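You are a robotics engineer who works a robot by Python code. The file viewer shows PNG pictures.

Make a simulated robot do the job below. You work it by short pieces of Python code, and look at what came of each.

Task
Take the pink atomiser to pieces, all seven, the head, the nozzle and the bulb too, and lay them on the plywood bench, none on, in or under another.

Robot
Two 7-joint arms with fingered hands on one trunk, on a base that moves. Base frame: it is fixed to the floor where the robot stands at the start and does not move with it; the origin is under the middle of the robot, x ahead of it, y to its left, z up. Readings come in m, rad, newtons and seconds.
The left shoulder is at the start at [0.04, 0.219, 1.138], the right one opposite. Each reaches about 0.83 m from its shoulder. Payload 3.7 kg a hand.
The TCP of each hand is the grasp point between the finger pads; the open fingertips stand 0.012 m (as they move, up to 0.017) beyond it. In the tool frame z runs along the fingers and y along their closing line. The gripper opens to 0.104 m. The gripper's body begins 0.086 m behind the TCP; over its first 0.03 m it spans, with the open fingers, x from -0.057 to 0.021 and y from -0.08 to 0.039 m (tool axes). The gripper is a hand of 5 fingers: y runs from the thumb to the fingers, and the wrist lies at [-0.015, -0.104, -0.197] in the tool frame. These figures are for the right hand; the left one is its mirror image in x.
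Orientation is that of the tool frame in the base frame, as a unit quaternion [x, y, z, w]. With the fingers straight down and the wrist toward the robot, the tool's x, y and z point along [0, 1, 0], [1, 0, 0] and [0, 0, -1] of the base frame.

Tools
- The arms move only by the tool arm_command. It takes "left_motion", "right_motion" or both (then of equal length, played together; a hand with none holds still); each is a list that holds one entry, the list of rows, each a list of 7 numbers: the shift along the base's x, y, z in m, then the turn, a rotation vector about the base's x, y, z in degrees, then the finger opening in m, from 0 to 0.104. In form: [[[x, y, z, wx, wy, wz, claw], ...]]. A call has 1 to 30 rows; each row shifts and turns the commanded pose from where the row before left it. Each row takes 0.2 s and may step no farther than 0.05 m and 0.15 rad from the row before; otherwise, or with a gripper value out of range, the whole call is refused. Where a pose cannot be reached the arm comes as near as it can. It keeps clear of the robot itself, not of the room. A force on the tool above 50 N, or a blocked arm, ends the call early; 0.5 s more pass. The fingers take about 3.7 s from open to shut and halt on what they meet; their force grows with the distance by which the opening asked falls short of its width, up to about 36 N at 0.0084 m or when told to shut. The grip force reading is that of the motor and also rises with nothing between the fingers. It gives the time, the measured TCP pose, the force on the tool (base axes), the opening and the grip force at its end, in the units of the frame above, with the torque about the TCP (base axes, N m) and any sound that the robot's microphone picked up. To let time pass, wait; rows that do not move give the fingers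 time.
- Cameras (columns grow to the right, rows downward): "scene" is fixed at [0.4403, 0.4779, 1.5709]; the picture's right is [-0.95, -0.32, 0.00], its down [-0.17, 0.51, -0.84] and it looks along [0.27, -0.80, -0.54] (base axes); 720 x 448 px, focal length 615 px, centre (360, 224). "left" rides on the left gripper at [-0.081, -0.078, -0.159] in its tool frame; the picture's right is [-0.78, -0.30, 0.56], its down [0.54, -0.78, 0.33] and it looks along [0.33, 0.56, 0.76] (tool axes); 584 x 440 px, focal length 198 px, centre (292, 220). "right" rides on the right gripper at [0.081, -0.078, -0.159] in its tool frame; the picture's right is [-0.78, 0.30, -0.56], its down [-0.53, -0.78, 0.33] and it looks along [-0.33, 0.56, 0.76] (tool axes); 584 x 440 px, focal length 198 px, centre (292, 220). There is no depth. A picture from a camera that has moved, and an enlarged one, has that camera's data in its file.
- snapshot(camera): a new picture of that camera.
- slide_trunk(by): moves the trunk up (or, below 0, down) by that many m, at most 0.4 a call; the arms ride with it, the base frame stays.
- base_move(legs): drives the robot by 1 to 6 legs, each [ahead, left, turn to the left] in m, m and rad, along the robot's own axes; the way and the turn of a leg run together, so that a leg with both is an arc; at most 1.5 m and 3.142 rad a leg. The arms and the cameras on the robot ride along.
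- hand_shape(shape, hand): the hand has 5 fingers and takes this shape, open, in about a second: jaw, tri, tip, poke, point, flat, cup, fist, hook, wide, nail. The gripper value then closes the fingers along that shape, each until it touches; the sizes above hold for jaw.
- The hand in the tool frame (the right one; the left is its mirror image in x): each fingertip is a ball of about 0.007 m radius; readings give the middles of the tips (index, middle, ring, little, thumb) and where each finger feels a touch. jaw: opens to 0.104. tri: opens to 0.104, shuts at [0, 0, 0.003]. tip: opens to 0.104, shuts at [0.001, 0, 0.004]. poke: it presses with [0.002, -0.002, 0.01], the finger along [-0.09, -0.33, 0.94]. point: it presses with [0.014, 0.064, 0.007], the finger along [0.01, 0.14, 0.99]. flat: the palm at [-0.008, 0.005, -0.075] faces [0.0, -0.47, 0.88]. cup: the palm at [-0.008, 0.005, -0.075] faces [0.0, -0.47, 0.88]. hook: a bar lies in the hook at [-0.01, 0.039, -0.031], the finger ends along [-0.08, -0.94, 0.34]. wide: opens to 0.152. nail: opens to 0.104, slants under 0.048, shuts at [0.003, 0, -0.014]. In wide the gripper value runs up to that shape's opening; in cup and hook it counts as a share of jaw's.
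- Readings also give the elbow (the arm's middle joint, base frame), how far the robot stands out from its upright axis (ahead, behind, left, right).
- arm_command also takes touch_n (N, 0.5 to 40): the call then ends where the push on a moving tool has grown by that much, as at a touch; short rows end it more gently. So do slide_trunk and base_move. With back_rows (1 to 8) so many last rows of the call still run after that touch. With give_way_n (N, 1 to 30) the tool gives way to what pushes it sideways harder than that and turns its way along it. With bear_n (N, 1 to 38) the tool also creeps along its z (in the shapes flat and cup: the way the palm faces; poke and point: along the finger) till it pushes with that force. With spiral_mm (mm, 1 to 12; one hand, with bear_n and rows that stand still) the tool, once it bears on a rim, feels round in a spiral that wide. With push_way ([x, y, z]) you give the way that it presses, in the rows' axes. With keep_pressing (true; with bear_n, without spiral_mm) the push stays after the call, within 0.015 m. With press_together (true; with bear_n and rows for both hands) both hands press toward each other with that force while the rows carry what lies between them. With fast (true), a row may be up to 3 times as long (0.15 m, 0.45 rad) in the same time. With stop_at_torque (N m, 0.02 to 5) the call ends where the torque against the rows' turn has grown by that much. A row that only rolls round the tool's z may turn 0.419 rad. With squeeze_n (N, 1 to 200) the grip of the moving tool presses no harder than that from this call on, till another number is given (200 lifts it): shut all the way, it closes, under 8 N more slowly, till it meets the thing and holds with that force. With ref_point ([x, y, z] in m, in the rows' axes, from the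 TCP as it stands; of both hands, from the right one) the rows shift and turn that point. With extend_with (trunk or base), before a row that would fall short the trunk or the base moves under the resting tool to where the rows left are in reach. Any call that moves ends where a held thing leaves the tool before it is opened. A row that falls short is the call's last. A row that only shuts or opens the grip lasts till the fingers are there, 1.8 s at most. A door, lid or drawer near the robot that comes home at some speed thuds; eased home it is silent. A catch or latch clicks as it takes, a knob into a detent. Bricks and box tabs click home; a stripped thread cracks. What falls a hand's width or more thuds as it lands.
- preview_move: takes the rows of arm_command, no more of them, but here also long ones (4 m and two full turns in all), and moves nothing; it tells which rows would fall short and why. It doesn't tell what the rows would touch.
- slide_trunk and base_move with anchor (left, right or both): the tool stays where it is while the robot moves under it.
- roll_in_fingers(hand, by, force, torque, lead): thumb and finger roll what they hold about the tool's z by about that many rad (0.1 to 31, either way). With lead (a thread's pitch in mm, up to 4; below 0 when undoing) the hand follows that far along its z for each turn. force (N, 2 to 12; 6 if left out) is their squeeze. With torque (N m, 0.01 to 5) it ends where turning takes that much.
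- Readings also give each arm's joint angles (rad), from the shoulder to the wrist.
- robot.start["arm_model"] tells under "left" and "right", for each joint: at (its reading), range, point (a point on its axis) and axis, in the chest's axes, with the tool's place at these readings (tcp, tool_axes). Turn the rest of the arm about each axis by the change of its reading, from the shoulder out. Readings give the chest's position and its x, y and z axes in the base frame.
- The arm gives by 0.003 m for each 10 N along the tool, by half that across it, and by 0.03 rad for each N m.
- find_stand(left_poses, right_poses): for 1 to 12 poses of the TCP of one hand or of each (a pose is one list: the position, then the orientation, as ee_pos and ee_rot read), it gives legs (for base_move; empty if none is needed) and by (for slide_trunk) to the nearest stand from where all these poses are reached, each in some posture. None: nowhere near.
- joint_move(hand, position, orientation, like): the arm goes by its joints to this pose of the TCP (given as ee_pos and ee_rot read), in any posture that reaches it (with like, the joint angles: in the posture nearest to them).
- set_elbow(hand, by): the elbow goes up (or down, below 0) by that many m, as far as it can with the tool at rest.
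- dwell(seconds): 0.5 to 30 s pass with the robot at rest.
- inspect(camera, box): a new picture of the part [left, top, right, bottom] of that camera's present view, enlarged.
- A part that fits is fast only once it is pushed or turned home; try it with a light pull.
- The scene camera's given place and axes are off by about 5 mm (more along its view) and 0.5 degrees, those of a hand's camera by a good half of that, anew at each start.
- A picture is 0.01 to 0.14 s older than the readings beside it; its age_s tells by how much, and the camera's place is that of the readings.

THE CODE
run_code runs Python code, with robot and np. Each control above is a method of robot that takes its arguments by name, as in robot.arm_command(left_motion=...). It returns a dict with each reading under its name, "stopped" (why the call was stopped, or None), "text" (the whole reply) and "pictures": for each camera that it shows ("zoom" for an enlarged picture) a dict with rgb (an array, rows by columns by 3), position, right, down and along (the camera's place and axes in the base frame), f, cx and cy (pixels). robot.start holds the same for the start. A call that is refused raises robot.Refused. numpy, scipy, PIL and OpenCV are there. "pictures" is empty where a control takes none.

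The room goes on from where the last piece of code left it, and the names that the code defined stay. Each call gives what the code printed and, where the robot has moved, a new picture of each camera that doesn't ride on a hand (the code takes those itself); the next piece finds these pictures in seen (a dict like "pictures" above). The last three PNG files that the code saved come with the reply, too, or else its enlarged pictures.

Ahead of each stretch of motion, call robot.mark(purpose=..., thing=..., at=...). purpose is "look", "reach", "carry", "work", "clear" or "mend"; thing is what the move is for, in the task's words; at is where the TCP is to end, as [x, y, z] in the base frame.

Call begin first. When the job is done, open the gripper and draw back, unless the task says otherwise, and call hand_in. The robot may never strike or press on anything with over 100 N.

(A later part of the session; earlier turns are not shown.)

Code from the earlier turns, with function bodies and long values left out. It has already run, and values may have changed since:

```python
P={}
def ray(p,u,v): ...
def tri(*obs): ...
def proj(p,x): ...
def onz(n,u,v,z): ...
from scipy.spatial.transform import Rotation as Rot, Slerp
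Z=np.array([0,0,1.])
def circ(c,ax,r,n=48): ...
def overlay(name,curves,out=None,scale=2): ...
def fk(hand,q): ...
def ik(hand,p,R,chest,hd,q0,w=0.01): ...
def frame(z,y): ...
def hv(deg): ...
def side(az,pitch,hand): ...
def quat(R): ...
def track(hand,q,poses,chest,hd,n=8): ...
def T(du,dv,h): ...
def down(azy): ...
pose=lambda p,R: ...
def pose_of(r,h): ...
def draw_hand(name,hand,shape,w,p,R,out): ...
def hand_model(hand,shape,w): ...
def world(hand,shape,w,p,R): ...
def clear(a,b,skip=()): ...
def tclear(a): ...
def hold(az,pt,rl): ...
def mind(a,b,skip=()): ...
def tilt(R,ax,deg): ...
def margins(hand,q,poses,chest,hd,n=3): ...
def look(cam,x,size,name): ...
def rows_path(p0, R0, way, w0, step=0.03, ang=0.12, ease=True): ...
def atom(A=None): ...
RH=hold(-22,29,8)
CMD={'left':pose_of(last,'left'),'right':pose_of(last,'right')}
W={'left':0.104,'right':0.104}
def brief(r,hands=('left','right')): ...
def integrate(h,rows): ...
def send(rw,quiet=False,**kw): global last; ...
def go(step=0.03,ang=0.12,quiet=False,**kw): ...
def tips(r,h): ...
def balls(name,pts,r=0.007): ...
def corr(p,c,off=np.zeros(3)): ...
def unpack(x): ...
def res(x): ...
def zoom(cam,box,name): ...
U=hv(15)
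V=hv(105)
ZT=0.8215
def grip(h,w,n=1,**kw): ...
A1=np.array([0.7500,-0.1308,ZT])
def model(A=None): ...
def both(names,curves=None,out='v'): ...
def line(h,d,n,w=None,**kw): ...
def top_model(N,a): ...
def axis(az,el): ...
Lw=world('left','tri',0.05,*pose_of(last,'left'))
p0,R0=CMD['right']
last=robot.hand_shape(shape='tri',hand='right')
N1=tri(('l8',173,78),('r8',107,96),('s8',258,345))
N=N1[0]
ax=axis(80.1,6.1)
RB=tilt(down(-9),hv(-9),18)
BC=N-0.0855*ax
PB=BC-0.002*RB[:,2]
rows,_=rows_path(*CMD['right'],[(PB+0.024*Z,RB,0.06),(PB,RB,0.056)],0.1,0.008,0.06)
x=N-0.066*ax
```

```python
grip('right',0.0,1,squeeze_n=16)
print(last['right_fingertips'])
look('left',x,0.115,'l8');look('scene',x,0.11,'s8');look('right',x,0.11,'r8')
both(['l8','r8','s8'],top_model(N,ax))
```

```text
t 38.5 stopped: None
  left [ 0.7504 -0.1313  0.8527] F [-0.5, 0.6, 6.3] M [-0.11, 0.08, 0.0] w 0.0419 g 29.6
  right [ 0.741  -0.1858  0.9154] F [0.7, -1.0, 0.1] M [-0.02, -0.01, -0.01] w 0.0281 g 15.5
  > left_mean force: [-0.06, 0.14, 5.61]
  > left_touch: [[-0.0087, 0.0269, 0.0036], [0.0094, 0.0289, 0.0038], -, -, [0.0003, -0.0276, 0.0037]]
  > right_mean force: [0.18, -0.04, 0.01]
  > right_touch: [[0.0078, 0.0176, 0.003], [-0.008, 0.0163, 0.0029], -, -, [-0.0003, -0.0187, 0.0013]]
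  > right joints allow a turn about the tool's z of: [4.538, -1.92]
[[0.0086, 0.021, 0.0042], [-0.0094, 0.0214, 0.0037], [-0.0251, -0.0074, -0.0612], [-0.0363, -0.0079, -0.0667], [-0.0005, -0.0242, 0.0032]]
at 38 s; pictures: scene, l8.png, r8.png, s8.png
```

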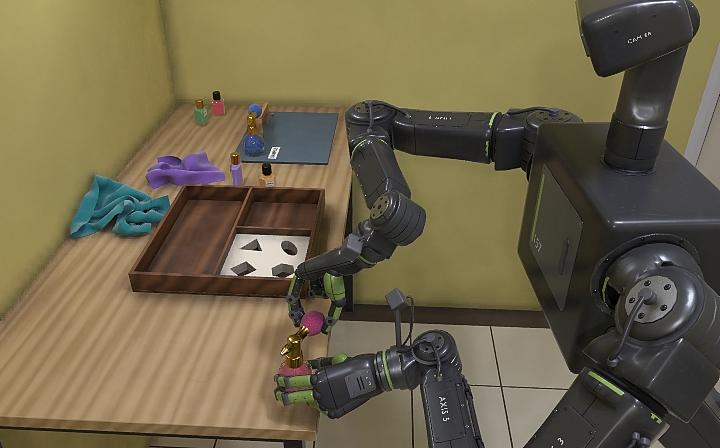

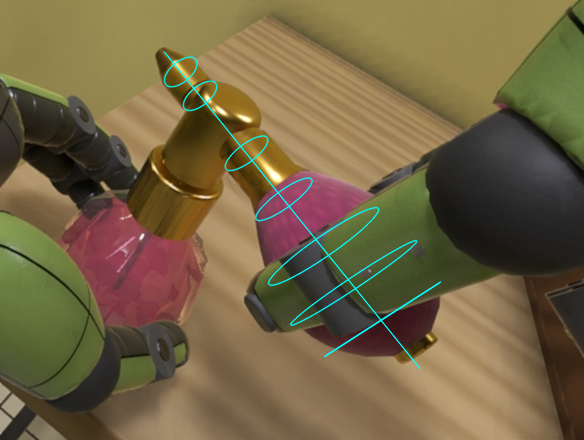

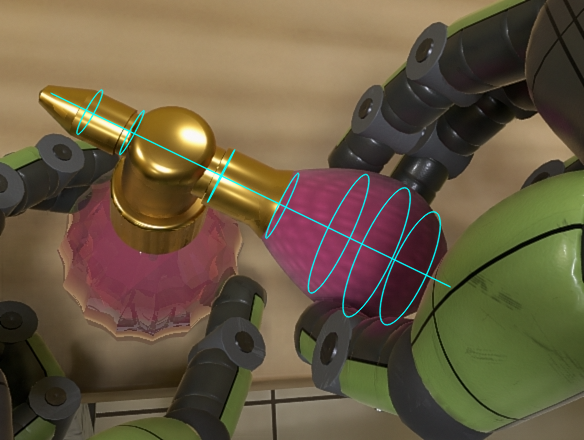

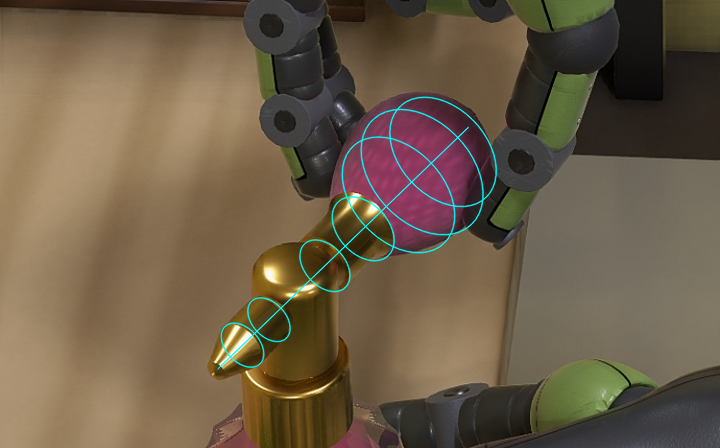

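```python
def about(p,R,c,axv,deg):
    Q=Rot.from_rotvec(np.array(axv)*np.radians(deg)).as_matrix();return c+Q@(p-c),Q@R
p1,R1=about(*CMD['right'],A1+0.086*Z,hv(-9),-5.5)
robot.mark(purpose='work',thing='head',at=[float(x) for x in p1+0.02*Z])
go(right=[(p1+0.002*Z,R1,0.0),(p1+0.02*Z,R1,0.0)],step=0.004,ang=0.04,touch_n=4)
x=A1+0.098*Z-0.012*hv(81)
look('left',x,0.1,'l8');look('scene',x,0.1,'s8');look('right',x,0.1,'r8')
```

```text
t 40.6 stopped: None
  left [ 0.7504 -0.1312  0.8526] F [-1.0, -1.1, 5.0] M [-0.14, 0.04, -0.04] w 0.0419 g 29.7
  right [ 0.741  -0.1856  0.9414] F [0.9, -0.1, -0.1] M [-0.05, 0.01, 0.0] w 0.0276 g 15.8
  > left_touch: [[-0.0092, 0.0259, 0.0038], [0.0082, 0.0285, 0.005], -, -, [0.0, -0.0277, 0.0038]]
  > right_touch: [[0.009, 0.0165, 0.0023], [-0.008, 0.0157, 0.0037], -, -, [0.0002, -0.0191, 0.0023]]
  > right joints allow a turn about the tool's z of: [4.363, -1.571]
at 41 s; pictures: scene, l8.png, s8.png, r8.png
```

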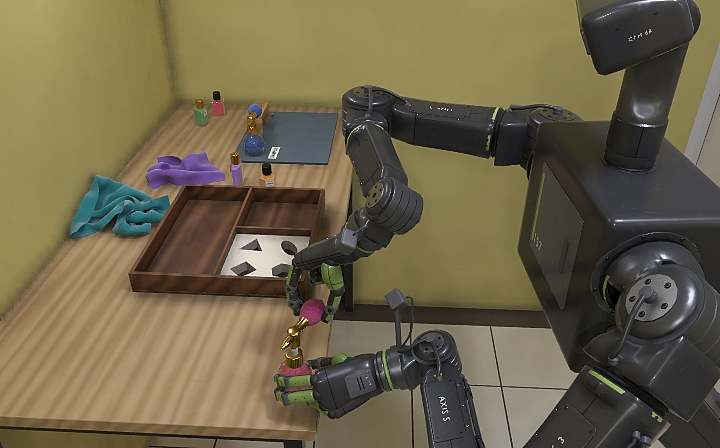

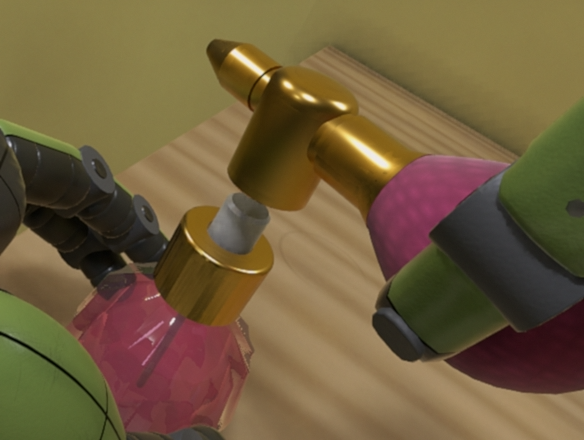

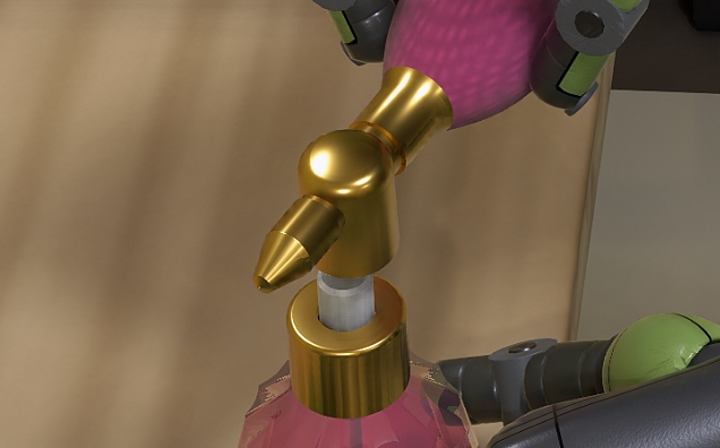

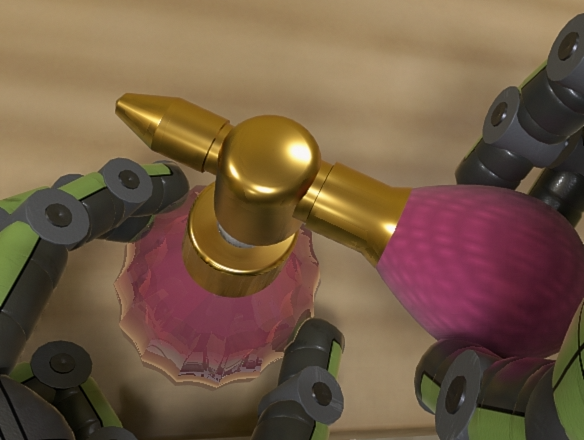

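```python
N=tri(('l8',211,47),('r8',119,103),('s8',263,284));print(N);N=N[0]
fe=tri(('l8',398,189),('r8',395,225),('s8',418,101));print(fe)
print('stem',tri(('l8',246,209),('s8',345,276)),'collar top',tri(('l8',229,241),('s8',347,312),('r8',243,222)))
pr,Rr=pose_of(last,'right')
bc=pr+Rr@np.array([0,-0.001,0.001]);print(bc,np.linalg.norm(N-bc))
for d in (N-fe[0],N-bc): print(np.linalg.norm(d),np.degrees(np.arctan2(d[1],d[0])),np.degrees(np.arcsin(d[2]/np.linalg.norm(d))))
ax=(N-bc)/np.linalg.norm(N-bc)
Nt=Rr.T@(N-pr);axt=Rr.T@ax;upt=Rr.T@Z;print(Nt,axt,upt)
both(['l8','r8','s8'],top_model(N,ax))
chest=np.array(last['chest position'])
for naz,el,roll,Np in [(120,15,0,T(0.11,0.0,0.11)),(120,15,45,T(0.11,0.0,0.12)),(120,20,60,T(0.11,0.0,0.125)),(115,20,30,T(0.12,0.01,0.12))]:
    a2=axis(naz,el);Q=frame(a2,Z)@frame(ax,Z).T;R2=Q@Rr;p2=Np-R2@Nt
    RL=tilt(side(naz-180,el,'left'),-a2,roll);pL=Np-0.0155*a2-0.0035*RL[:,2]
    Lw2=world('left','tri',0.03,pL,RL);Rw2=world('right','tri',0.036,p2,R2)
    bot=(np.array([A1+0.024*Z,A1+0.069*Z,A1+0.086*Z]),np.array([0.03,0.016,0.008]),['bottle','collar','stem'])
    print(naz,el,roll,p2,pL,clear(Lw2,Rw2),clear(Lw2,bot),clear(Rw2,bot),tclear(Lw2))
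    track('left',np.array(last['left_joint angles']),[('noz',pL,RL),('stand',T(0.2,0.015,0.011),down(-35))],chest,0.366)
    track('right',np.array(last['right_joint angles']),[('w',p2,R2)],chest,0.366)
```

```text
(array([ 0.7533, -0.1006,  0.9364]), [0.0008, 0.0008, 0.001])
(array([ 0.7429, -0.1607,  0.9405]), [0.0013, 0.0015, 0.0006])
stem (array([ 0.7503, -0.1318,  0.9107]), [0.0007, 0.0007]) collar top (array([ 0.7501, -0.1322,  0.8998]), [0.0002, 0.0008, 0.0008])
[ 0.7401 -0.1852  0.9404] 0.08574796570062339
0.061130843278986435 80.18247939664337 -3.8456719753524147
0.08574796570062339 81.10115114310935 -2.688803842568022
[ 0.0827 -0.0015  0.0238] [ 0.9641 -0.006   0.2656] [ 0.2201  0.002  -0.9755]
120 15 0 [ 0.8992 -0.174   0.9102] [ 0.8624 -0.1124  0.9284] 0.048 fing/fing 0.060 thumb/stem 0.112 thumb/bottle 0.067 curl
   left noz [ 1.09  0.64 -1.46  1.65 -0.15 -0.27  2.78] err 0.000 max 0.000 elbow [0.43 0.16 1.02] wrist [0.67 0.   0.97]
   left stand [ 1.51 -0.04 -2.2   0.44 -0.53  0.76  2.31] err 0.000 max 0.000 elbow [0.58 0.   1.11] wrist [0.86 0.01 1.03]
   right w [ 1.43  0.72 -1.56  1.53 -1.76  0.67 -2.26] err 0.000 max 0.000 elbow [ 0.73 -0.59  1.1 ] wrist [ 0.86 -0.32  1.07]
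120 15 45 [ 0.8992 -0.174   0.9202] [ 0.8624 -0.1124  0.9384] 0.048 fing/fing 0.064 thumb/collar 0.115 thumb/collar 0.064 ring
   left noz [ 0.51  0.24 -0.46  1.36 -1.04  0.57  2.34] err 0.000 max 0.002 elbow [0.41 0.04 0.88] wrist [0.7  0.04 0.91]
   left stand [ 1.3  -0.02 -1.13  0.44 -1.68  0.97  2.45] err 0.000 max 0.000 elbow [0.57 0.   1.06] wrist [0.86 0.01 1.03]
   right w [ 1.43  0.72 -1.54  1.54 -1.75  0.7  -2.26] err 0.000 max 0.000 elbow [ 0.73 -0.59  1.1 ] wrist [ 0.86 -0.32  1.08]
120 20 60 [ 0.8981 -0.1721  0.918 ] [ 0.8623 -0.1121  0.9424] 0.049 fing/fing 0.072 thumb/collar 0.113 thumb/collar 0.078 ring
   left noz [ 0.6   0.26 -0.5   1.27 -0.93  0.71  2.05] err 0.000 max 0.001 elbow [0.43 0.05 0.89] wrist [0.72 0.06 0.92]
   left stand [ 1.31 -0.01 -1.2   0.44 -1.62  0.96  2.45] err 0.000 max 0.000 elbow [0.57 0.01 1.06] wrist [0.86 0.01 1.03]
   right w [ 1.39  0.74 -1.51  1.52 -1.66  0.64 -2.32] err 0.000 max 0.000 elbow [ 0.73 -0.59  1.09] wrist [ 0.87 -0.33  1.07]
115 20 30 [ 0.8989 -0.1632  0.913 ] [ 0.8685 -0.1003  0.9374] 0.047 fing/fing 0.081 thumb/collar 0.108 thumb/bottle 0.086 curl
   left noz [ 0.77  0.5  -0.9   1.41 -0.86  0.31  2.68] err 0.000 max 0.000 elbow [0.42 0.12 0.94] wrist [0.71 0.05 0.94]
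   left stand [ 1.37  0.   -1.48  0.44 -1.34  0.89  2.44] err 0.000 max 0.000 elbow [0.57 0.01 1.07] wrist [0.86 0.01 1.03]
   right w [ 1.42  0.72 -1.58  1.55 -1.84  0.61 -2.07] err 0.000 max 0.000 elbow [ 0.73 -0.59  1.1 ] wrist [ 0.86 -0.32  1.07]
at 41 s; pictures: l8.png, r8.png, s8.png
```

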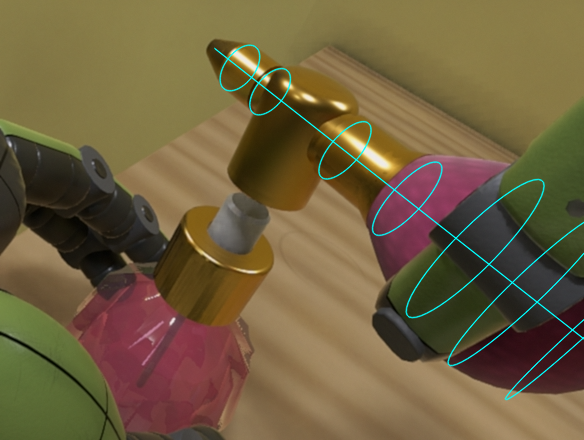

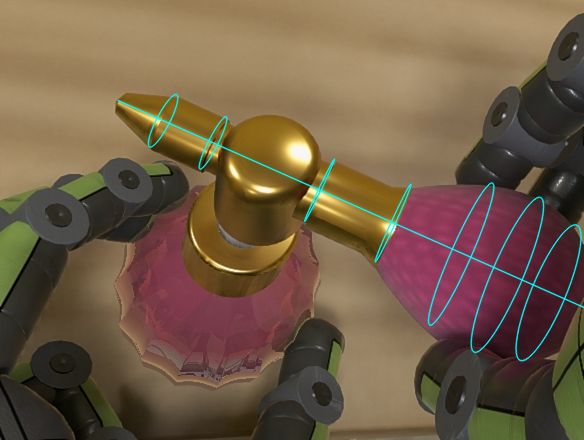

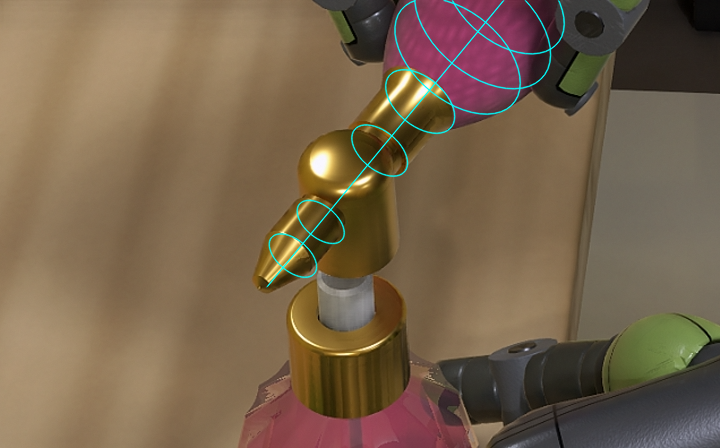

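```python
ax=axis(80.7,-3.2);axt=Rr.T@ax
naz,el,roll,Np=118,15,20,T(0.10,0.005,0.115)
a2=axis(naz,el);Q=frame(a2,Z)@frame(ax,Z).T;R2=Q@Rr;p2=Np-R2@Nt
RL=tilt(side(naz-180,el,'left'),-a2,roll);pL=Np-0.0150*a2-0.0035*RL[:,2]-0.0015*RL[:,1]
preL=pL+0.032*a2
pl0=CMD['left'][0]
wl=[(pl0+0.035*Z-0.004*hv(-22),RH,0.078),(pl0+0.085*Z+0.012*V,hold(-30,25,12),0.07),(preL,RL,0.034)]
wr=[(CMD['right'][0]+0.008*Z+0.03*U-0.005*V,tilt(CMD['right'][1],Z,6),0.0),(p2,R2,0.0)]
rl,pls=rows_path(*CMD['left'],wl,0,0.018,0.08);rr,prs=rows_path(*CMD['right'],wr,0,0.018,0.1)
for i,(p,R) in enumerate(pls):
    Lw2=world('left','tri',0.078,p,R);q=prs[min(i+3,len(prs)-1)]
    print(i,clear(Lw2,bot),clear(Lw2,world('right','tri',0.036,*q)))
for p,R in prs[:4]: print('head bottom',p+R@(Nt-0.033*axt-0.019*upt)-A1)
rl=[[0,0,0.0004,0,0,0,0.078]]*5+rl
n=len(rl);rr=rr+[[0,0,0,0,0,0,0.0]]*(n-len(rr))
print(robot.preview_move(left_motion=[rl],right_motion=[rr])['text'])
```

```text
0 0.000 curl/bottle 0.084 cam/wrist
1 0.008 curl/bottle 0.077 thumb/thumb
2 0.017 curl/collar 0.076 thumb/thumb
3 0.021 thumb/collar 0.082 thumb/thumb
4 0.024 thumb/stem 0.097 thumb/thumb
5 0.023 thumb/stem 0.116 fing/thumb
6 0.019 thumb/stem 0.121 fing/thumb
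7 0.015 thumb/stem 0.118 fing/thumb
8 0.010 thumb/stem 0.115 fing/thumb
9 0.005 thumb/stem 0.111 fing/thumb
10 0.003 thumb/stem 0.106 fing/fing
11 0.008 thumb/stem 0.098 fing/fing
12 0.019 thumb/stem 0.090 fing/fing
13 0.033 thumb/stem 0.083 fing/fing
14 0.040 thumb/collar 0.081 fing/fing
head bottom [ 0.0048 -0.0001  0.1021]
head bottom [0.0182 0.0017 0.1064]
head bottom [0.0306 0.0038 0.1082]
head bottom [0.0425 0.0058 0.1095]
every row is in reach
left fingertips at the last pose, as now bent (base frame): [[0.863, -0.08, 0.961], [0.868, -0.073, 0.946], [0.807, -0.02, 0.937], [0.806, -0.012, 0.927], [0.809, -0.099, 0.933]]
right fingertips at the last pose, as now bent (base frame): [[0.9, -0.155, 0.915], [0.907, -0.169, 0.906], [0.909, -0.225, 0.958], [0.914, -0.237, 0.956], [0.864, -0.183, 0.912]]
at 41 s; pictures: scene
```

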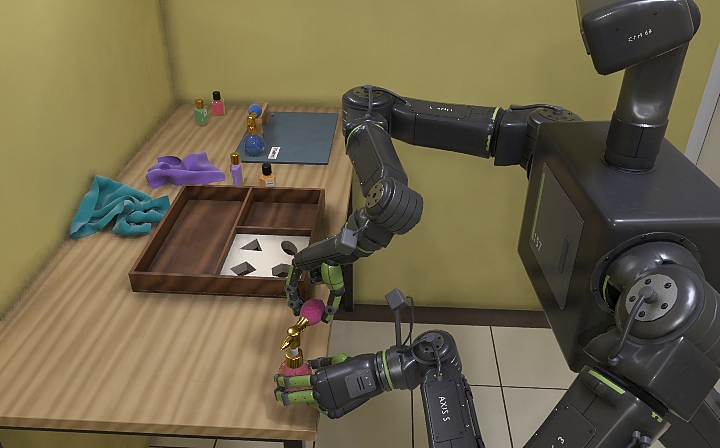

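```python
Np=T(0.10,0.005,0.125);p2=Np-R2@Nt
pL=Np-0.0150*a2-0.0035*RL[:,2]-0.0015*RL[:,1];preL=pL+0.032*a2
wl=[(pl0+0.035*Z-0.005*hv(-22),RH,0.078),(pl0+0.105*Z+0.016*V,hold(-30,25,12),0.07),(preL,RL,0.034)]
wr=[(CMD['right'][0]+0.012*Z+0.03*U-0.005*V,tilt(CMD['right'][1],Z,6),0.0),(p2,R2,0.0)]
rl,pls=rows_path(pl0+0.002*Z,RH,wl,0,0.018,0.08);rr,prs=rows_path(*CMD['right'],wr,0,0.015,0.08)
print([clear(world('left','tri',0.078,p,R),bot) for p,R in pls])
rl=[[0,0,0.0004,0,0,0,0.078]]*5+rl
robot.mark(purpose='reach',thing='nozzle',at=[float(x) for x in pL])
send({'left':rl,'right':rr})
pr,Rr=pose_of(last,'right');N=pr+Rr@Nt;ax=Rr@axt
x=N-0.012*ax
look('left',x,0.1,'l8');look('scene',x,0.12,'s8');look('right',x,0.1,'r8')
tl=tips(last,'left')
both(['l8','r8','s8'],lambda n:top_model(N,ax)+balls(n,[tl[0],tl[1],tl[4]]))
```

```text
['0.001 curl/bottle', '0.010 curl/bottle', '0.018 curl/collar', '0.022 thumb/collar', '0.029 thumb/stem', '0.034 thumb/stem', '0.033 thumb/stem', '0.030 thumb/stem', '0.027 thumb/stem', '0.023 thumb/stem', '0.019 thumb/stem', '0.017 thumb/stem', '0.020 thumb/stem', '0.027 thumb/stem', '0.038 thumb/stem', '0.044 thumb/stem']
t 46.1 stopped: None
  left [ 0.8358 -0.0855  0.9527] F [0.1, -0.3, 0.0] M [0.0, 0.0, -0.02] w 0.0321 g 0.2
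  right [ 0.8876 -0.1724  0.9236] F [0.8, 1.3, -0.9] M [-0.02, -0.04, -0.05] w 0.028 g 16.0
  > right_touch: [[0.0075, 0.0159, 0.0033], [-0.0072, 0.0151, 0.0027], -, -, [0.0005, -0.0193, 0.0012]]
  > left joints allow a turn about the tool's z of: [1.92, -1.222]
  > right joints allow a turn about the tool's z of: [2.269, -0.349]
at 46 s; pictures: scene, l8.png, r8.png, s8.png
```

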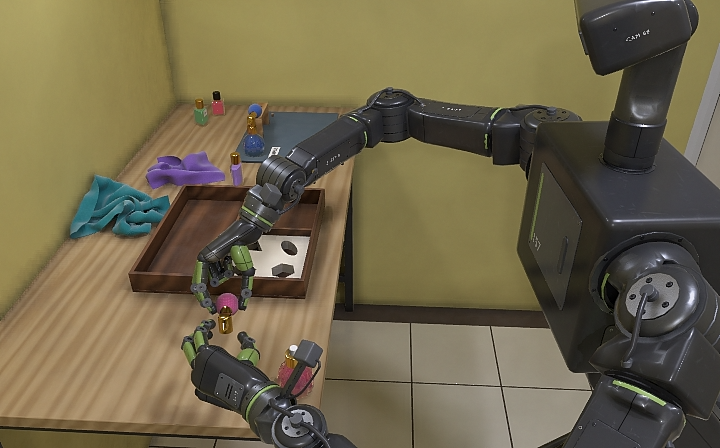

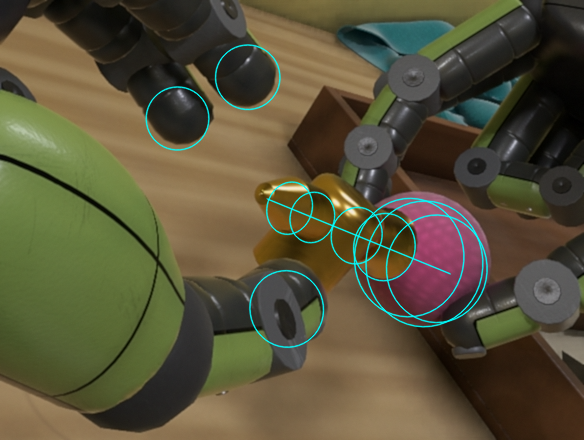

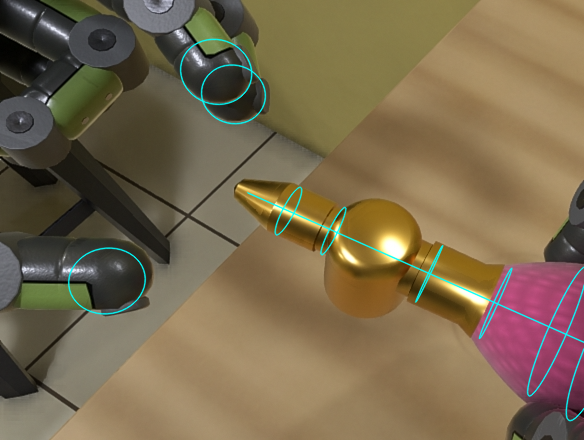

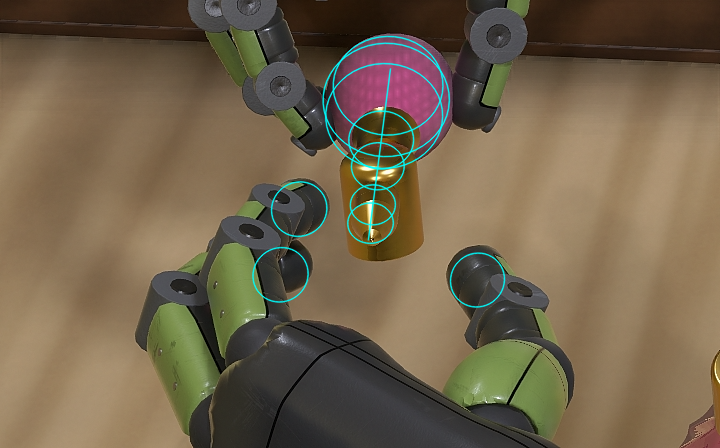

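```python
Nm=tri(('l8',261,190),('r8',238,189),('s8',370,236));print(Nm,N);N=Nm[0]
pl,Rl=pose_of(last,'left');print('cmd-meas',CMD['left'][0]-pl,np.degrees(Rot.from_matrix(CMD['left'][1]@Rl.T).as_rotvec()),last['left_fingertips'])
print('left tips seen',tri(('l8',248,76),('r8',218,70),('s8',299,204)),tl[0])
pL=N-0.0150*ax-0.0035*RL[:,2]-0.0010*RL[:,1]
go(left=[(pL,RL,0.026)],step=0.012)
tl=tips(last,'left');pl,Rl=pose_of(last,'left');print('nozzle mid in left tool',Rl.T@(N-0.015*ax-pl),last['left_fingertips'])
x=N-0.02*ax
look('left',x,0.08,'l8');look('scene',x,0.1,'s8');look('right',x,0.08,'r8')
```

```text
(array([ 0.8468, -0.0982,  0.9479]), [0.0013, 0.0006, 0.0009]) [ 0.8478 -0.0995  0.9461]
cmd-meas [-0.0007  0.0024 -0.0014] [ 0.1107  0.1306 -0.2342] [[-0.0092, 0.0235, 0.0048], [0.0098, 0.0238, 0.0038], [0.025, -0.0074, -0.0563], [0.0372, -0.0081, -0.0621], [-0.0001, -0.0259, 0.003]]
left tips seen (array([ 0.857 , -0.0849,  0.9681]), [0.0005, 0.0001, 0.0005]) [ 0.8567 -0.0844  0.9676]
t 47.4 stopped: None
  left [ 0.8527 -0.1106  0.9451] F [-0.2, -0.8, -0.5] M [0.0, 0.03, 0.03] w 0.0247 g 0.1
  right [ 0.8877 -0.1723  0.9235] F [0.4, 0.1, -0.6] M [0.0, -0.02, 0.02] w 0.028 g 15.6
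  > right_touch: [[0.0087, 0.0157, 0.0023], [-0.007, 0.0159, 0.0032], -, -, [0.0006, -0.0189, 0.0009]]
  > left joints allow a turn about the tool's z of: [1.745, -1.047]
nozzle mid in left tool [0.001  0.0001 0.001 ] [[-0.0077, 0.0201, 0.0039], [0.009, 0.0208, 0.0039], [0.0245, -0.0067, -0.0554], [0.0372, -0.0081, -0.0621], [0.0, -0.0208, 0.0024]]
at 47 s; pictures: scene, l8.png, s8.png, r8.png
```

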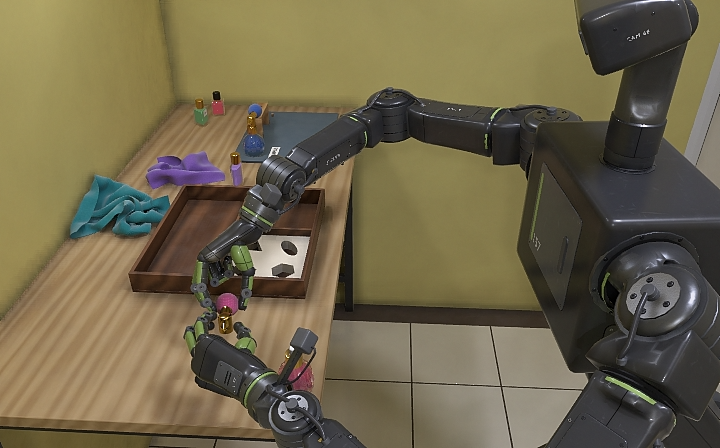

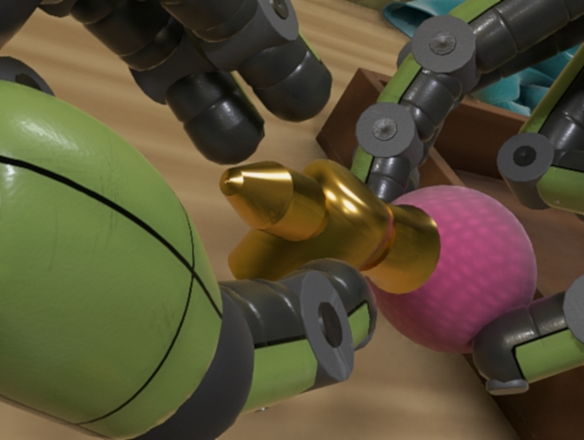

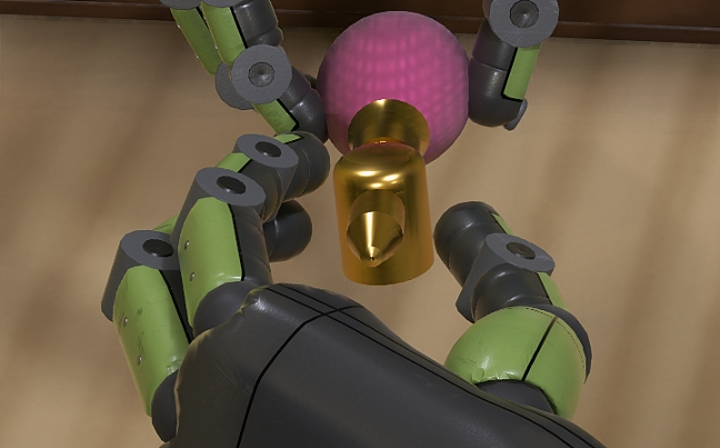

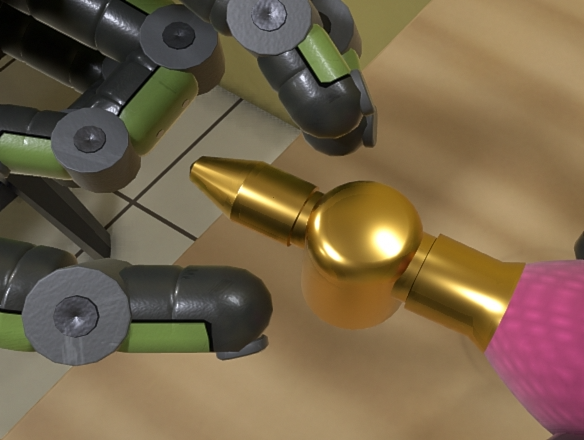

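```python
d=0.0018*ax+0.0006*RL[:,0]
send({'left':[[float(v) for v in d]+[0,0,0,0.0],[0,0,0,0,0,0,0.0]]},squeeze_n=15)
print(last['left_fingertips'])
look('left',x,0.08,'l8');look('scene',x,0.1,'s8');look('right',x,0.08,'r8')
```

```text
t 48.4 stopped: None
  left [ 0.8518 -0.1075  0.9446] F [0.3, 0.2, -0.4] M [0.03, -0.04, 0.01] w 0.0006 g 5.9
  right [ 0.888  -0.1729  0.9232] F [-0.3, 0.3, -0.7] M [0.0, -0.03, 0.03] w 0.0281 g 16.2
  > left_touch: [[-0.004, 0.0029, 0.0045], [0.0052, 0.0044, 0.0049], -, -, [-0.0002, -0.0064, 0.0037]]
  > right_touch: [[0.008, 0.0161, 0.0029], [-0.0068, 0.0158, 0.003], -, -, [0.0007, -0.019, 0.0014]]
  > left joints allow a turn about the tool's z of: [1.745, -1.047]
[[-0.0088, 0.008, 0.0052], [0.0076, 0.0082, 0.0057], [0.0245, -0.0067, -0.0554], [0.0372, -0.0081, -0.0621], [0.0005, -0.0117, 0.0039]]
at 48 s; pictures: scene, l8.png, s8.png, r8.png
```

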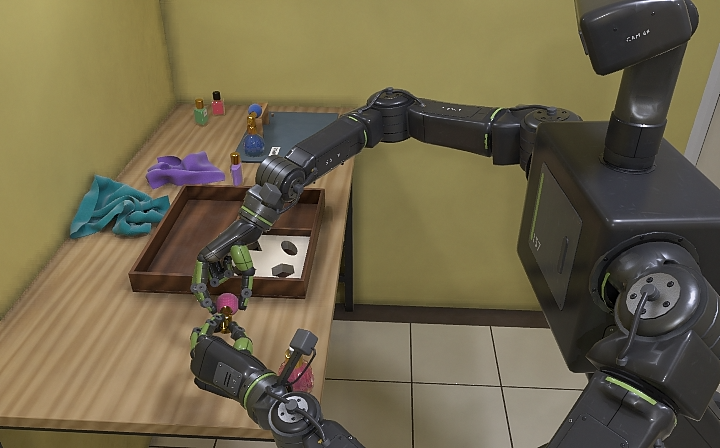

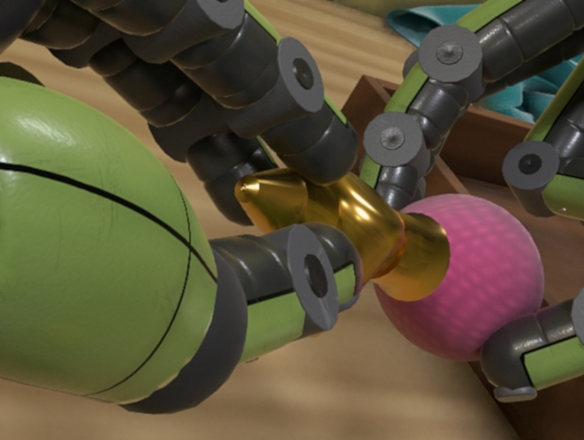

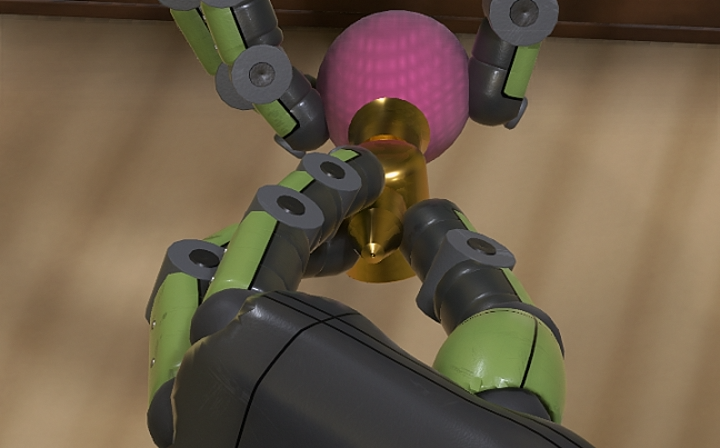

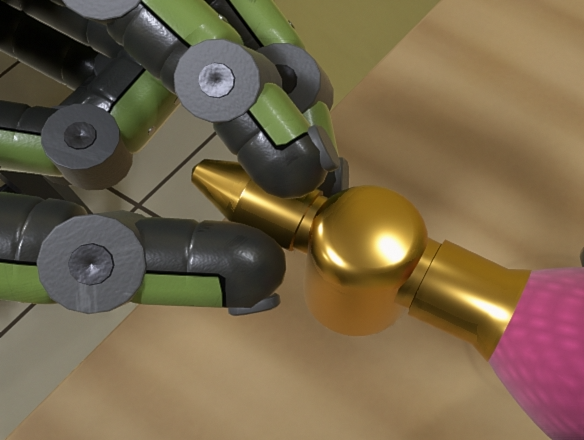

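```python
robot.mark(purpose='work',thing='nozzle',at=[float(v) for v in pL+0.02*ax])
line('left',0.008*ax,5,touch_n=14)
print(last['left_fingertips'])
look('left',x,0.08,'l8');look('scene',x,0.1,'s8');look('right',x,0.08,'r8')
```

```text
t 50.0 stopped: None
  left [ 0.8479 -0.1044  0.9465] F [2.7, -5.3, -0.5] M [-0.01, 0.0, -0.02] w 0.0 g 15.0
  right [ 0.8853 -0.1699  0.9244] F [-2.3, 4.3, 1.2] M [-0.01, 0.03, 0.08] w 0.028 g 15.7
  > left_touch: [[-0.0054, 0.0059, 0.0037], [0.0052, 0.0062, 0.004], -, -, [0.0001, -0.0032, 0.0032]]
  > right_touch: [[0.0075, 0.0172, 0.0026], [-0.0086, 0.0151, 0.003], -, -, [0.0015, -0.0189, 0.0012]]
  > left joints allow a turn about the tool's z of: [1.745, -1.047]
[[-0.0087, 0.0064, 0.0033], [0.0097, 0.0089, 0.0051], [0.0244, -0.0056, -0.0649], [0.0369, -0.0056, -0.0699], [-0.0006, -0.0075, 0.0036]]
at 50 s; pictures: scene, l8.png, s8.png, r8.png
```

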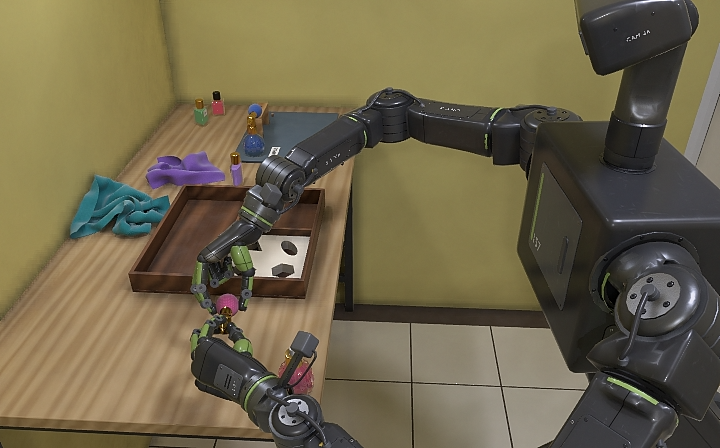

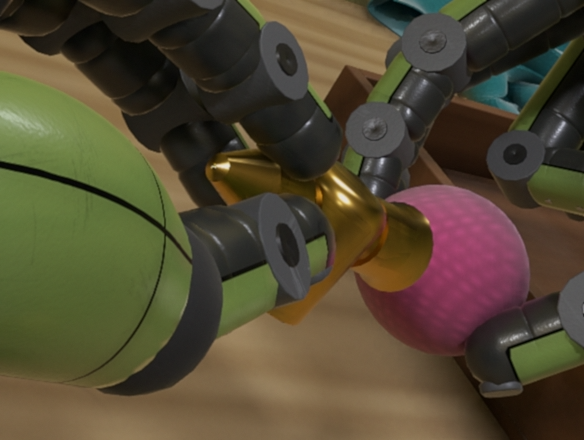

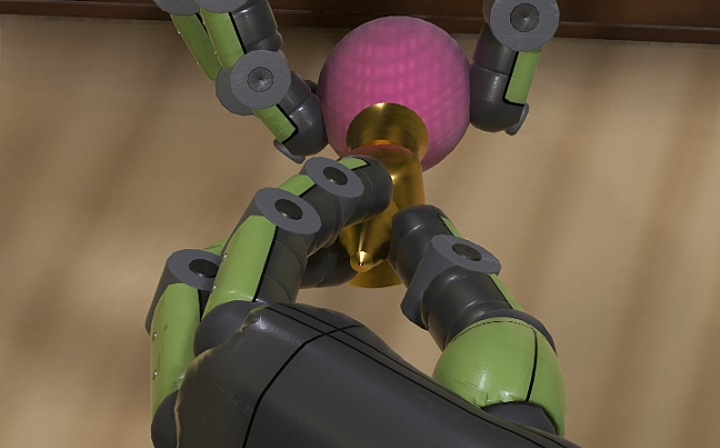

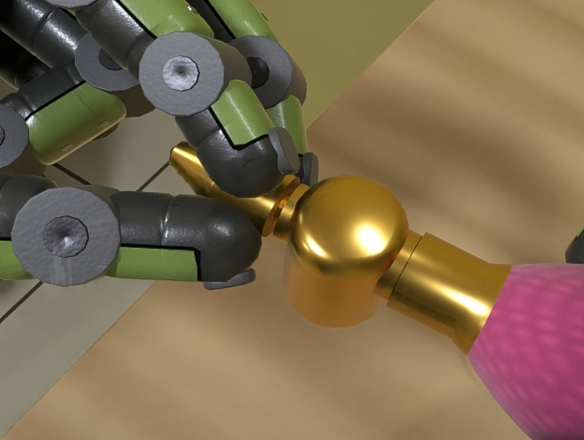

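```python
line('left',0.007*ax,4,touch_n=10)
print(last['left_fingertips'])
look('left',x,0.08,'l8');look('scene',x,0.1,'s8');look('right',x,0.08,'r8')
```

```text
t 51.1 stopped: None
  left [ 0.8437 -0.0952  0.9485] F [0.1, -0.1, -0.8] M [0.0, 0.01, 0.0] w 0.0008 g 10.7
  right [ 0.8875 -0.173   0.9232] F [-0.6, 0.4, -0.2] M [-0.03, -0.03, 0.0] w 0.0276 g 16.4
  > left_touch: [[-0.0046, 0.0063, 0.0026], [0.0069, 0.0069, 0.0043], -, -, [0.0003, -0.0016, 0.0032]]
  > right_touch: [[0.0085, 0.016, 0.0019], [-0.008, 0.016, 0.0032], -, -, [-0.0011, -0.0193, 0.002]]
  > left joints allow a turn about the tool's z of: [1.745, -1.222]
  > heard: pop
[[-0.0087, 0.0064, 0.0033], [0.0095, 0.0086, 0.0046], [0.0255, -0.004, -0.064], [0.0369, -0.0056, -0.0699], [-0.0012, -0.0068, 0.003]]
at 51 s; pictures: scene, l8.png, s8.png, r8.png
```

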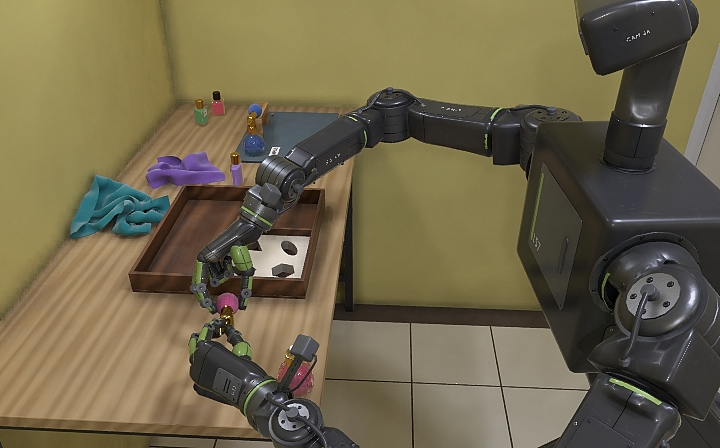

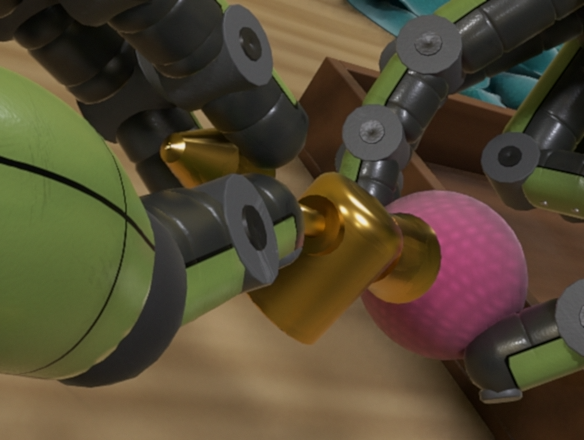

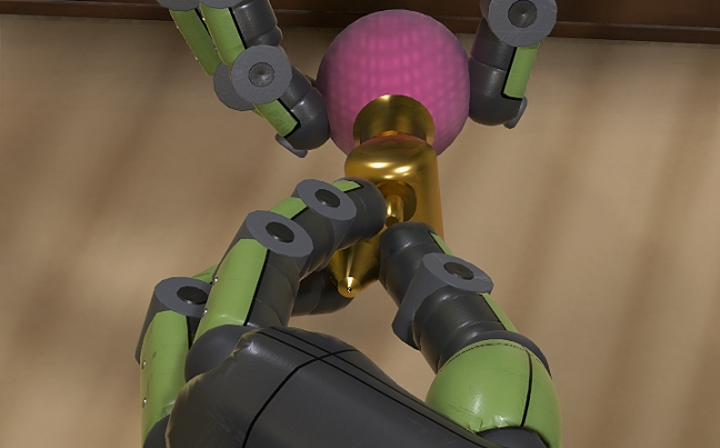

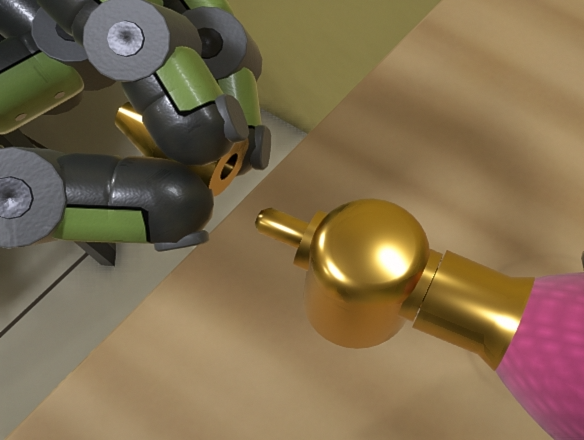

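```python
pl,Rl=pose_of(last,'left')
nt=tri(('l8',172,148),('r8',121,114),('s8',349,289));print(nt);nt=nt[0]
o,d=ray(P['r8'],229,166);ts=np.linspace(0.12,0.25,1301);pts=o+ts[:,None]*d;e=np.linalg.norm(pts-nt,axis=1);print(e.min())
print('tip',Rl.T@(nt-pl))
for k in (-60,-40,-20,0,20,40,60): print(Rl.T@(pts[e.argmin()+k]-pl),e[e.argmin()+k])
c=pl
look('left',c,0.045,'l9');look('right',c,0.045,'r9');look('scene',c,0.06,'s9')
```

```text
(array([ 0.8422, -0.0834,  0.9523]), [0.0007, 0.0002, 0.0007])
0.020311732268591103
tip [ 0.0007  0.0043 -0.0117]
[0.0001 0.0033 0.0094] 0.02119196078362136
[0.002  0.0035 0.0089] 0.020710423071970487
[0.0039 0.0036 0.0084] 0.02041430982878105
[0.0058 0.0038 0.0079] 0.020311732268591103
[0.0078 0.004  0.0074] 0.020405609270893816
[0.0097 0.0042 0.0069] 0.020693267303203935
[0.0116 0.0043 0.0064] 0.021166807356030517
at 51 s; pictures: l9.png, r9.png, s9.png
```

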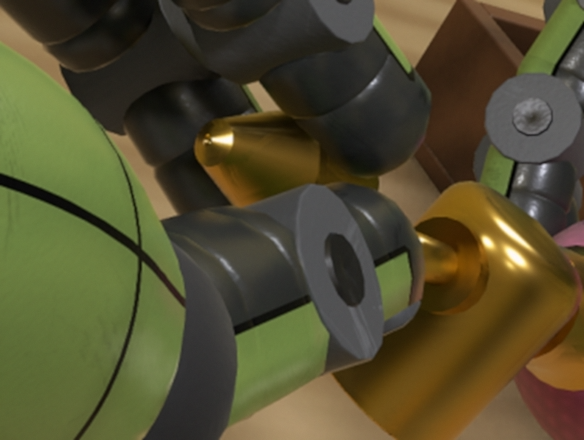

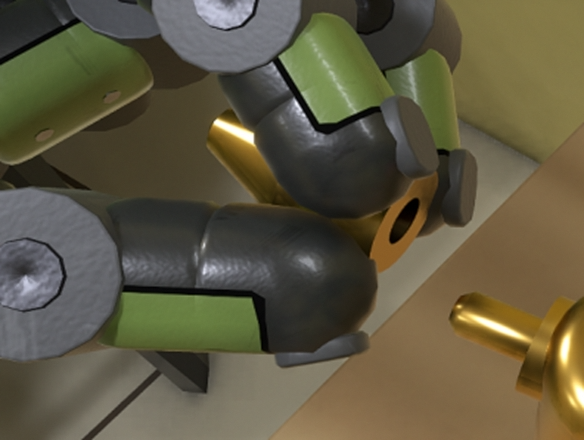

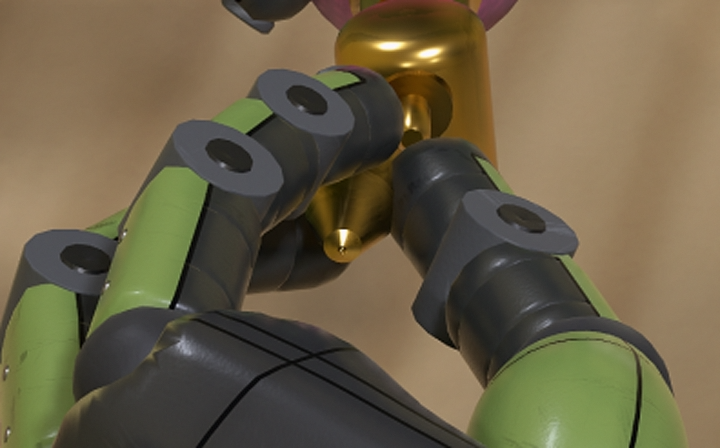

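```python
pr,Rr=pose_of(last,'right')
RN=down(-35);PN=T(0.195,0.005,0.0115)
Np3=T(0.105,-0.025,0.105);a3=axis(118,8);Q=frame(a3,Z)@frame(a2,Z).T;R3=Q@R2;p3=Np3-R3@Nt
pl0,Rl0=CMD['left']
wl=[(pl0+0.02*ax+0.035*U-0.01*Z,Slerp([0,1],Rot.from_matrix([Rl0,RN]))(0.35).as_matrix(),0.0),(PN+0.012*Z,RN,0.0)]
rl,pls=rows_path(pl0,Rl0,wl,0,0.02,0.1);rr,prs=rows_path(*CMD['right'],[(p3,R3,0.0)],0,0.01,0.05)
def held(p,R): 
    n=p+R@Nt;a=R@axt;u=R@upt
    return np.array([n-0.016*a,n-0.033*a,n-0.033*a-0.011*u,n-0.053*a,n-0.088*a]),np.array([0.005,0.012,0.013,0.009,0.02]),['spigot','head','head','fer','bulb']
for i,(p,R) in enumerate(pls):
    Lw2=world('left','tri',0.012,p,R);q=prs[min(i,len(prs)-1)]
    print(i,clear(Lw2,bot),clear(Lw2,world('right','tri',0.036,*q)),clear(Lw2,held(*q)),tclear(Lw2))
print(robot.preview_move(left_motion=[rl+[[0,0,-0.015,0,0,0,0]]],right_motion=[rr+[[0]*7]*(len(rl)+1-len(rr))])['text'])
for rel in (30,40,50):
    RLh=side(-62,8+rel,'left');pLh=Np3-0.035*a3-0.004*Z-0.0035*RLh[:,2]
    print(rel,clear(world('left','tri',0.04,pLh,RLh),world('right','tri',0.036,p3,R3),skip=('fing','thumb')),tclear(world('left','tri',0.02,T(0.13,0,0.018),side(-62,rel,'left'))))
```

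```text
0 0.079 thumb/stem 0.073 fing/fing 0.014 thumb/spigot 0.093 curl
1 0.086 thumb/collar 0.084 fing/fing 0.027 thumb/spigot 0.096 curl
2 0.092 thumb/collar 0.094 fing/fing 0.040 thumb/spigot 0.100 curl
3 0.098 thumb/collar 0.103 fing/fing 0.052 thumb/spigot 0.104 curl
4 0.104 thumb/collar 0.106 fing/fing 0.059 thumb/spigot 0.107 curl
5 0.108 thumb/collar 0.103 fing/fing 0.060 thumb/spigot 0.106 thumb
6 0.112 thumb/collar 0.100 fing/fing 0.059 fing/spigot 0.103 thumb
7 0.116 thumb/collar 0.096 fing/fing 0.058 fing/spigot 0.097 thumb
8 0.121 thumb/collar 0.092 fing/fing 0.058 fing/spigot 0.090 thumb
9 0.124 thumb/bottle 0.089 fing/fing 0.060 fing/spigot 0.081 thumb
10 0.126 thumb/bottle 0.087 fing/fing 0.062 fing/head 0.071 thumb
11 0.129 thumb/bottle 0.085 fing/fing 0.066 fing/head 0.060 thumb
12 0.126 cam/stem 0.082 fing/fing 0.071 fing/head 0.047 thumb
13 0.113 cam/stem 0.079 fing/fing 0.071 palm/head 0.033 thumb
14 0.100 cam/stem 0.074 palm/fing 0.068 palm/head 0.018 thumb
15 0.094 cam/stem 0.071 palm/fing 0.066 palm/head 0.011 thumb
every row is in reach
left fingertips at the last pose, as now bent (base frame): [[0.939, -0.088, 0.827], [0.951, -0.073, 0.826], [0.949, -0.054, 0.895], [0.954, -0.043, 0.9], [0.932, -0.073, 0.827]]
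right fingertips at the last pose, as now bent (base frame): [[0.913, -0.185, 0.915], [0.921, -0.2, 0.907], [0.92, -0.249, 0.964], [0.925, -0.261, 0.964], [0.879, -0.214, 0.911]]
30 0.067 cam/cam -0.008 curl
40 0.034 cam/cam 0.000 curl
50 0.001 cam/cam 0.002 fing
at 51 s; pictures: scene
```

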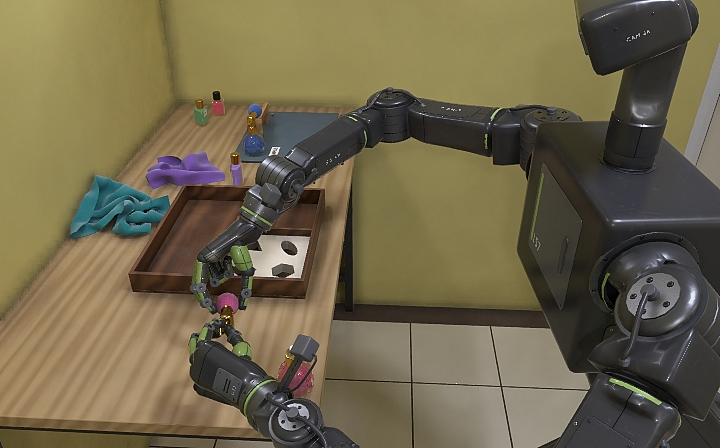

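```python
robot.mark(purpose='carry',thing='nozzle',at=[float(v) for v in PN])
send({'left':rl,'right':rr})
if not last['stopped']:
    line('left',-0.016*Z,8,touch_n=2.0)
pl,Rl=pose_of(last,'left');print(pl[2]-ZT,last['left_fingertips'])
c=pl
look('left',c,0.06,'l9');look('right',c,0.07,'r9');look('scene',c,0.08,'s9')
```

```text
t 55.4 stopped: None
  left [ 0.9385 -0.0764  0.8441] F [0.2, 0.7, 0.8] M [0.03, 0.03, 0.01] w 0.0009 g 10.2
  right [ 0.9011 -0.204   0.9136] F [0.1, 0.3, -0.2] M [-0.03, 0.01, -0.04] w 0.0284 g 16.2
  > left_touch: [[-0.0049, 0.0063, 0.004], [0.0065, 0.008, 0.0042], -, -, [0.0008, -0.0008, 0.0027]]
  > right_touch: [[0.0084, 0.0159, 0.0015], [-0.0075, 0.015, 0.0029], -, -, [0.0007, -0.0185, 0.0013]]
  > left joints allow a turn about the tool's z of: [0.0, -0.349]
  > right joints allow a turn about the tool's z of: [2.269, -0.349]
t 57.7 stopped: stopped in row 8 (left hand): the force on the tool changed by as much as was asked; the commanded pose now lies on the row's line, as far along as the tool got
  left [ 0.9392 -0.0767  0.8317] F [-0.4, -1.2, 0.1] M [-0.02, -0.03, 0.0] w 0.0007 g 12.7
  right [ 0.9012 -0.2038  0.9135] F [-0.1, -0.3, -0.8] M [-0.02, -0.01, 0.01] w 0.0271 g 15.9
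  > left_touch: [[-0.0051, 0.0076, 0.0038], [0.0062, 0.0062, 0.0034], -, -, [0.0004, -0.0013, 0.0025]]
  > right_touch: [[0.0082, 0.016, 0.0017], [-0.0069, 0.0152, 0.0034], -, -, [0.002, -0.0197, 0.0025]]
  > left joints allow a turn about the tool's z of: [0.0, -0.349]
  > stopped in row 8 (left hand): the force on the tool changed by as much as was asked; the commanded pose now lies on the row's line, as far along as the tool got
0.010199999999999987 [[-0.0091, 0.0079, 0.0043], [0.0098, 0.0085, 0.0039], [0.0255, -0.004, -0.064], [0.0369, -0.0056, -0.0699], [-0.0023, -0.0046, 0.0016]]
at 58 s; pictures: scene, l9.png, r9.png, s9.png
```

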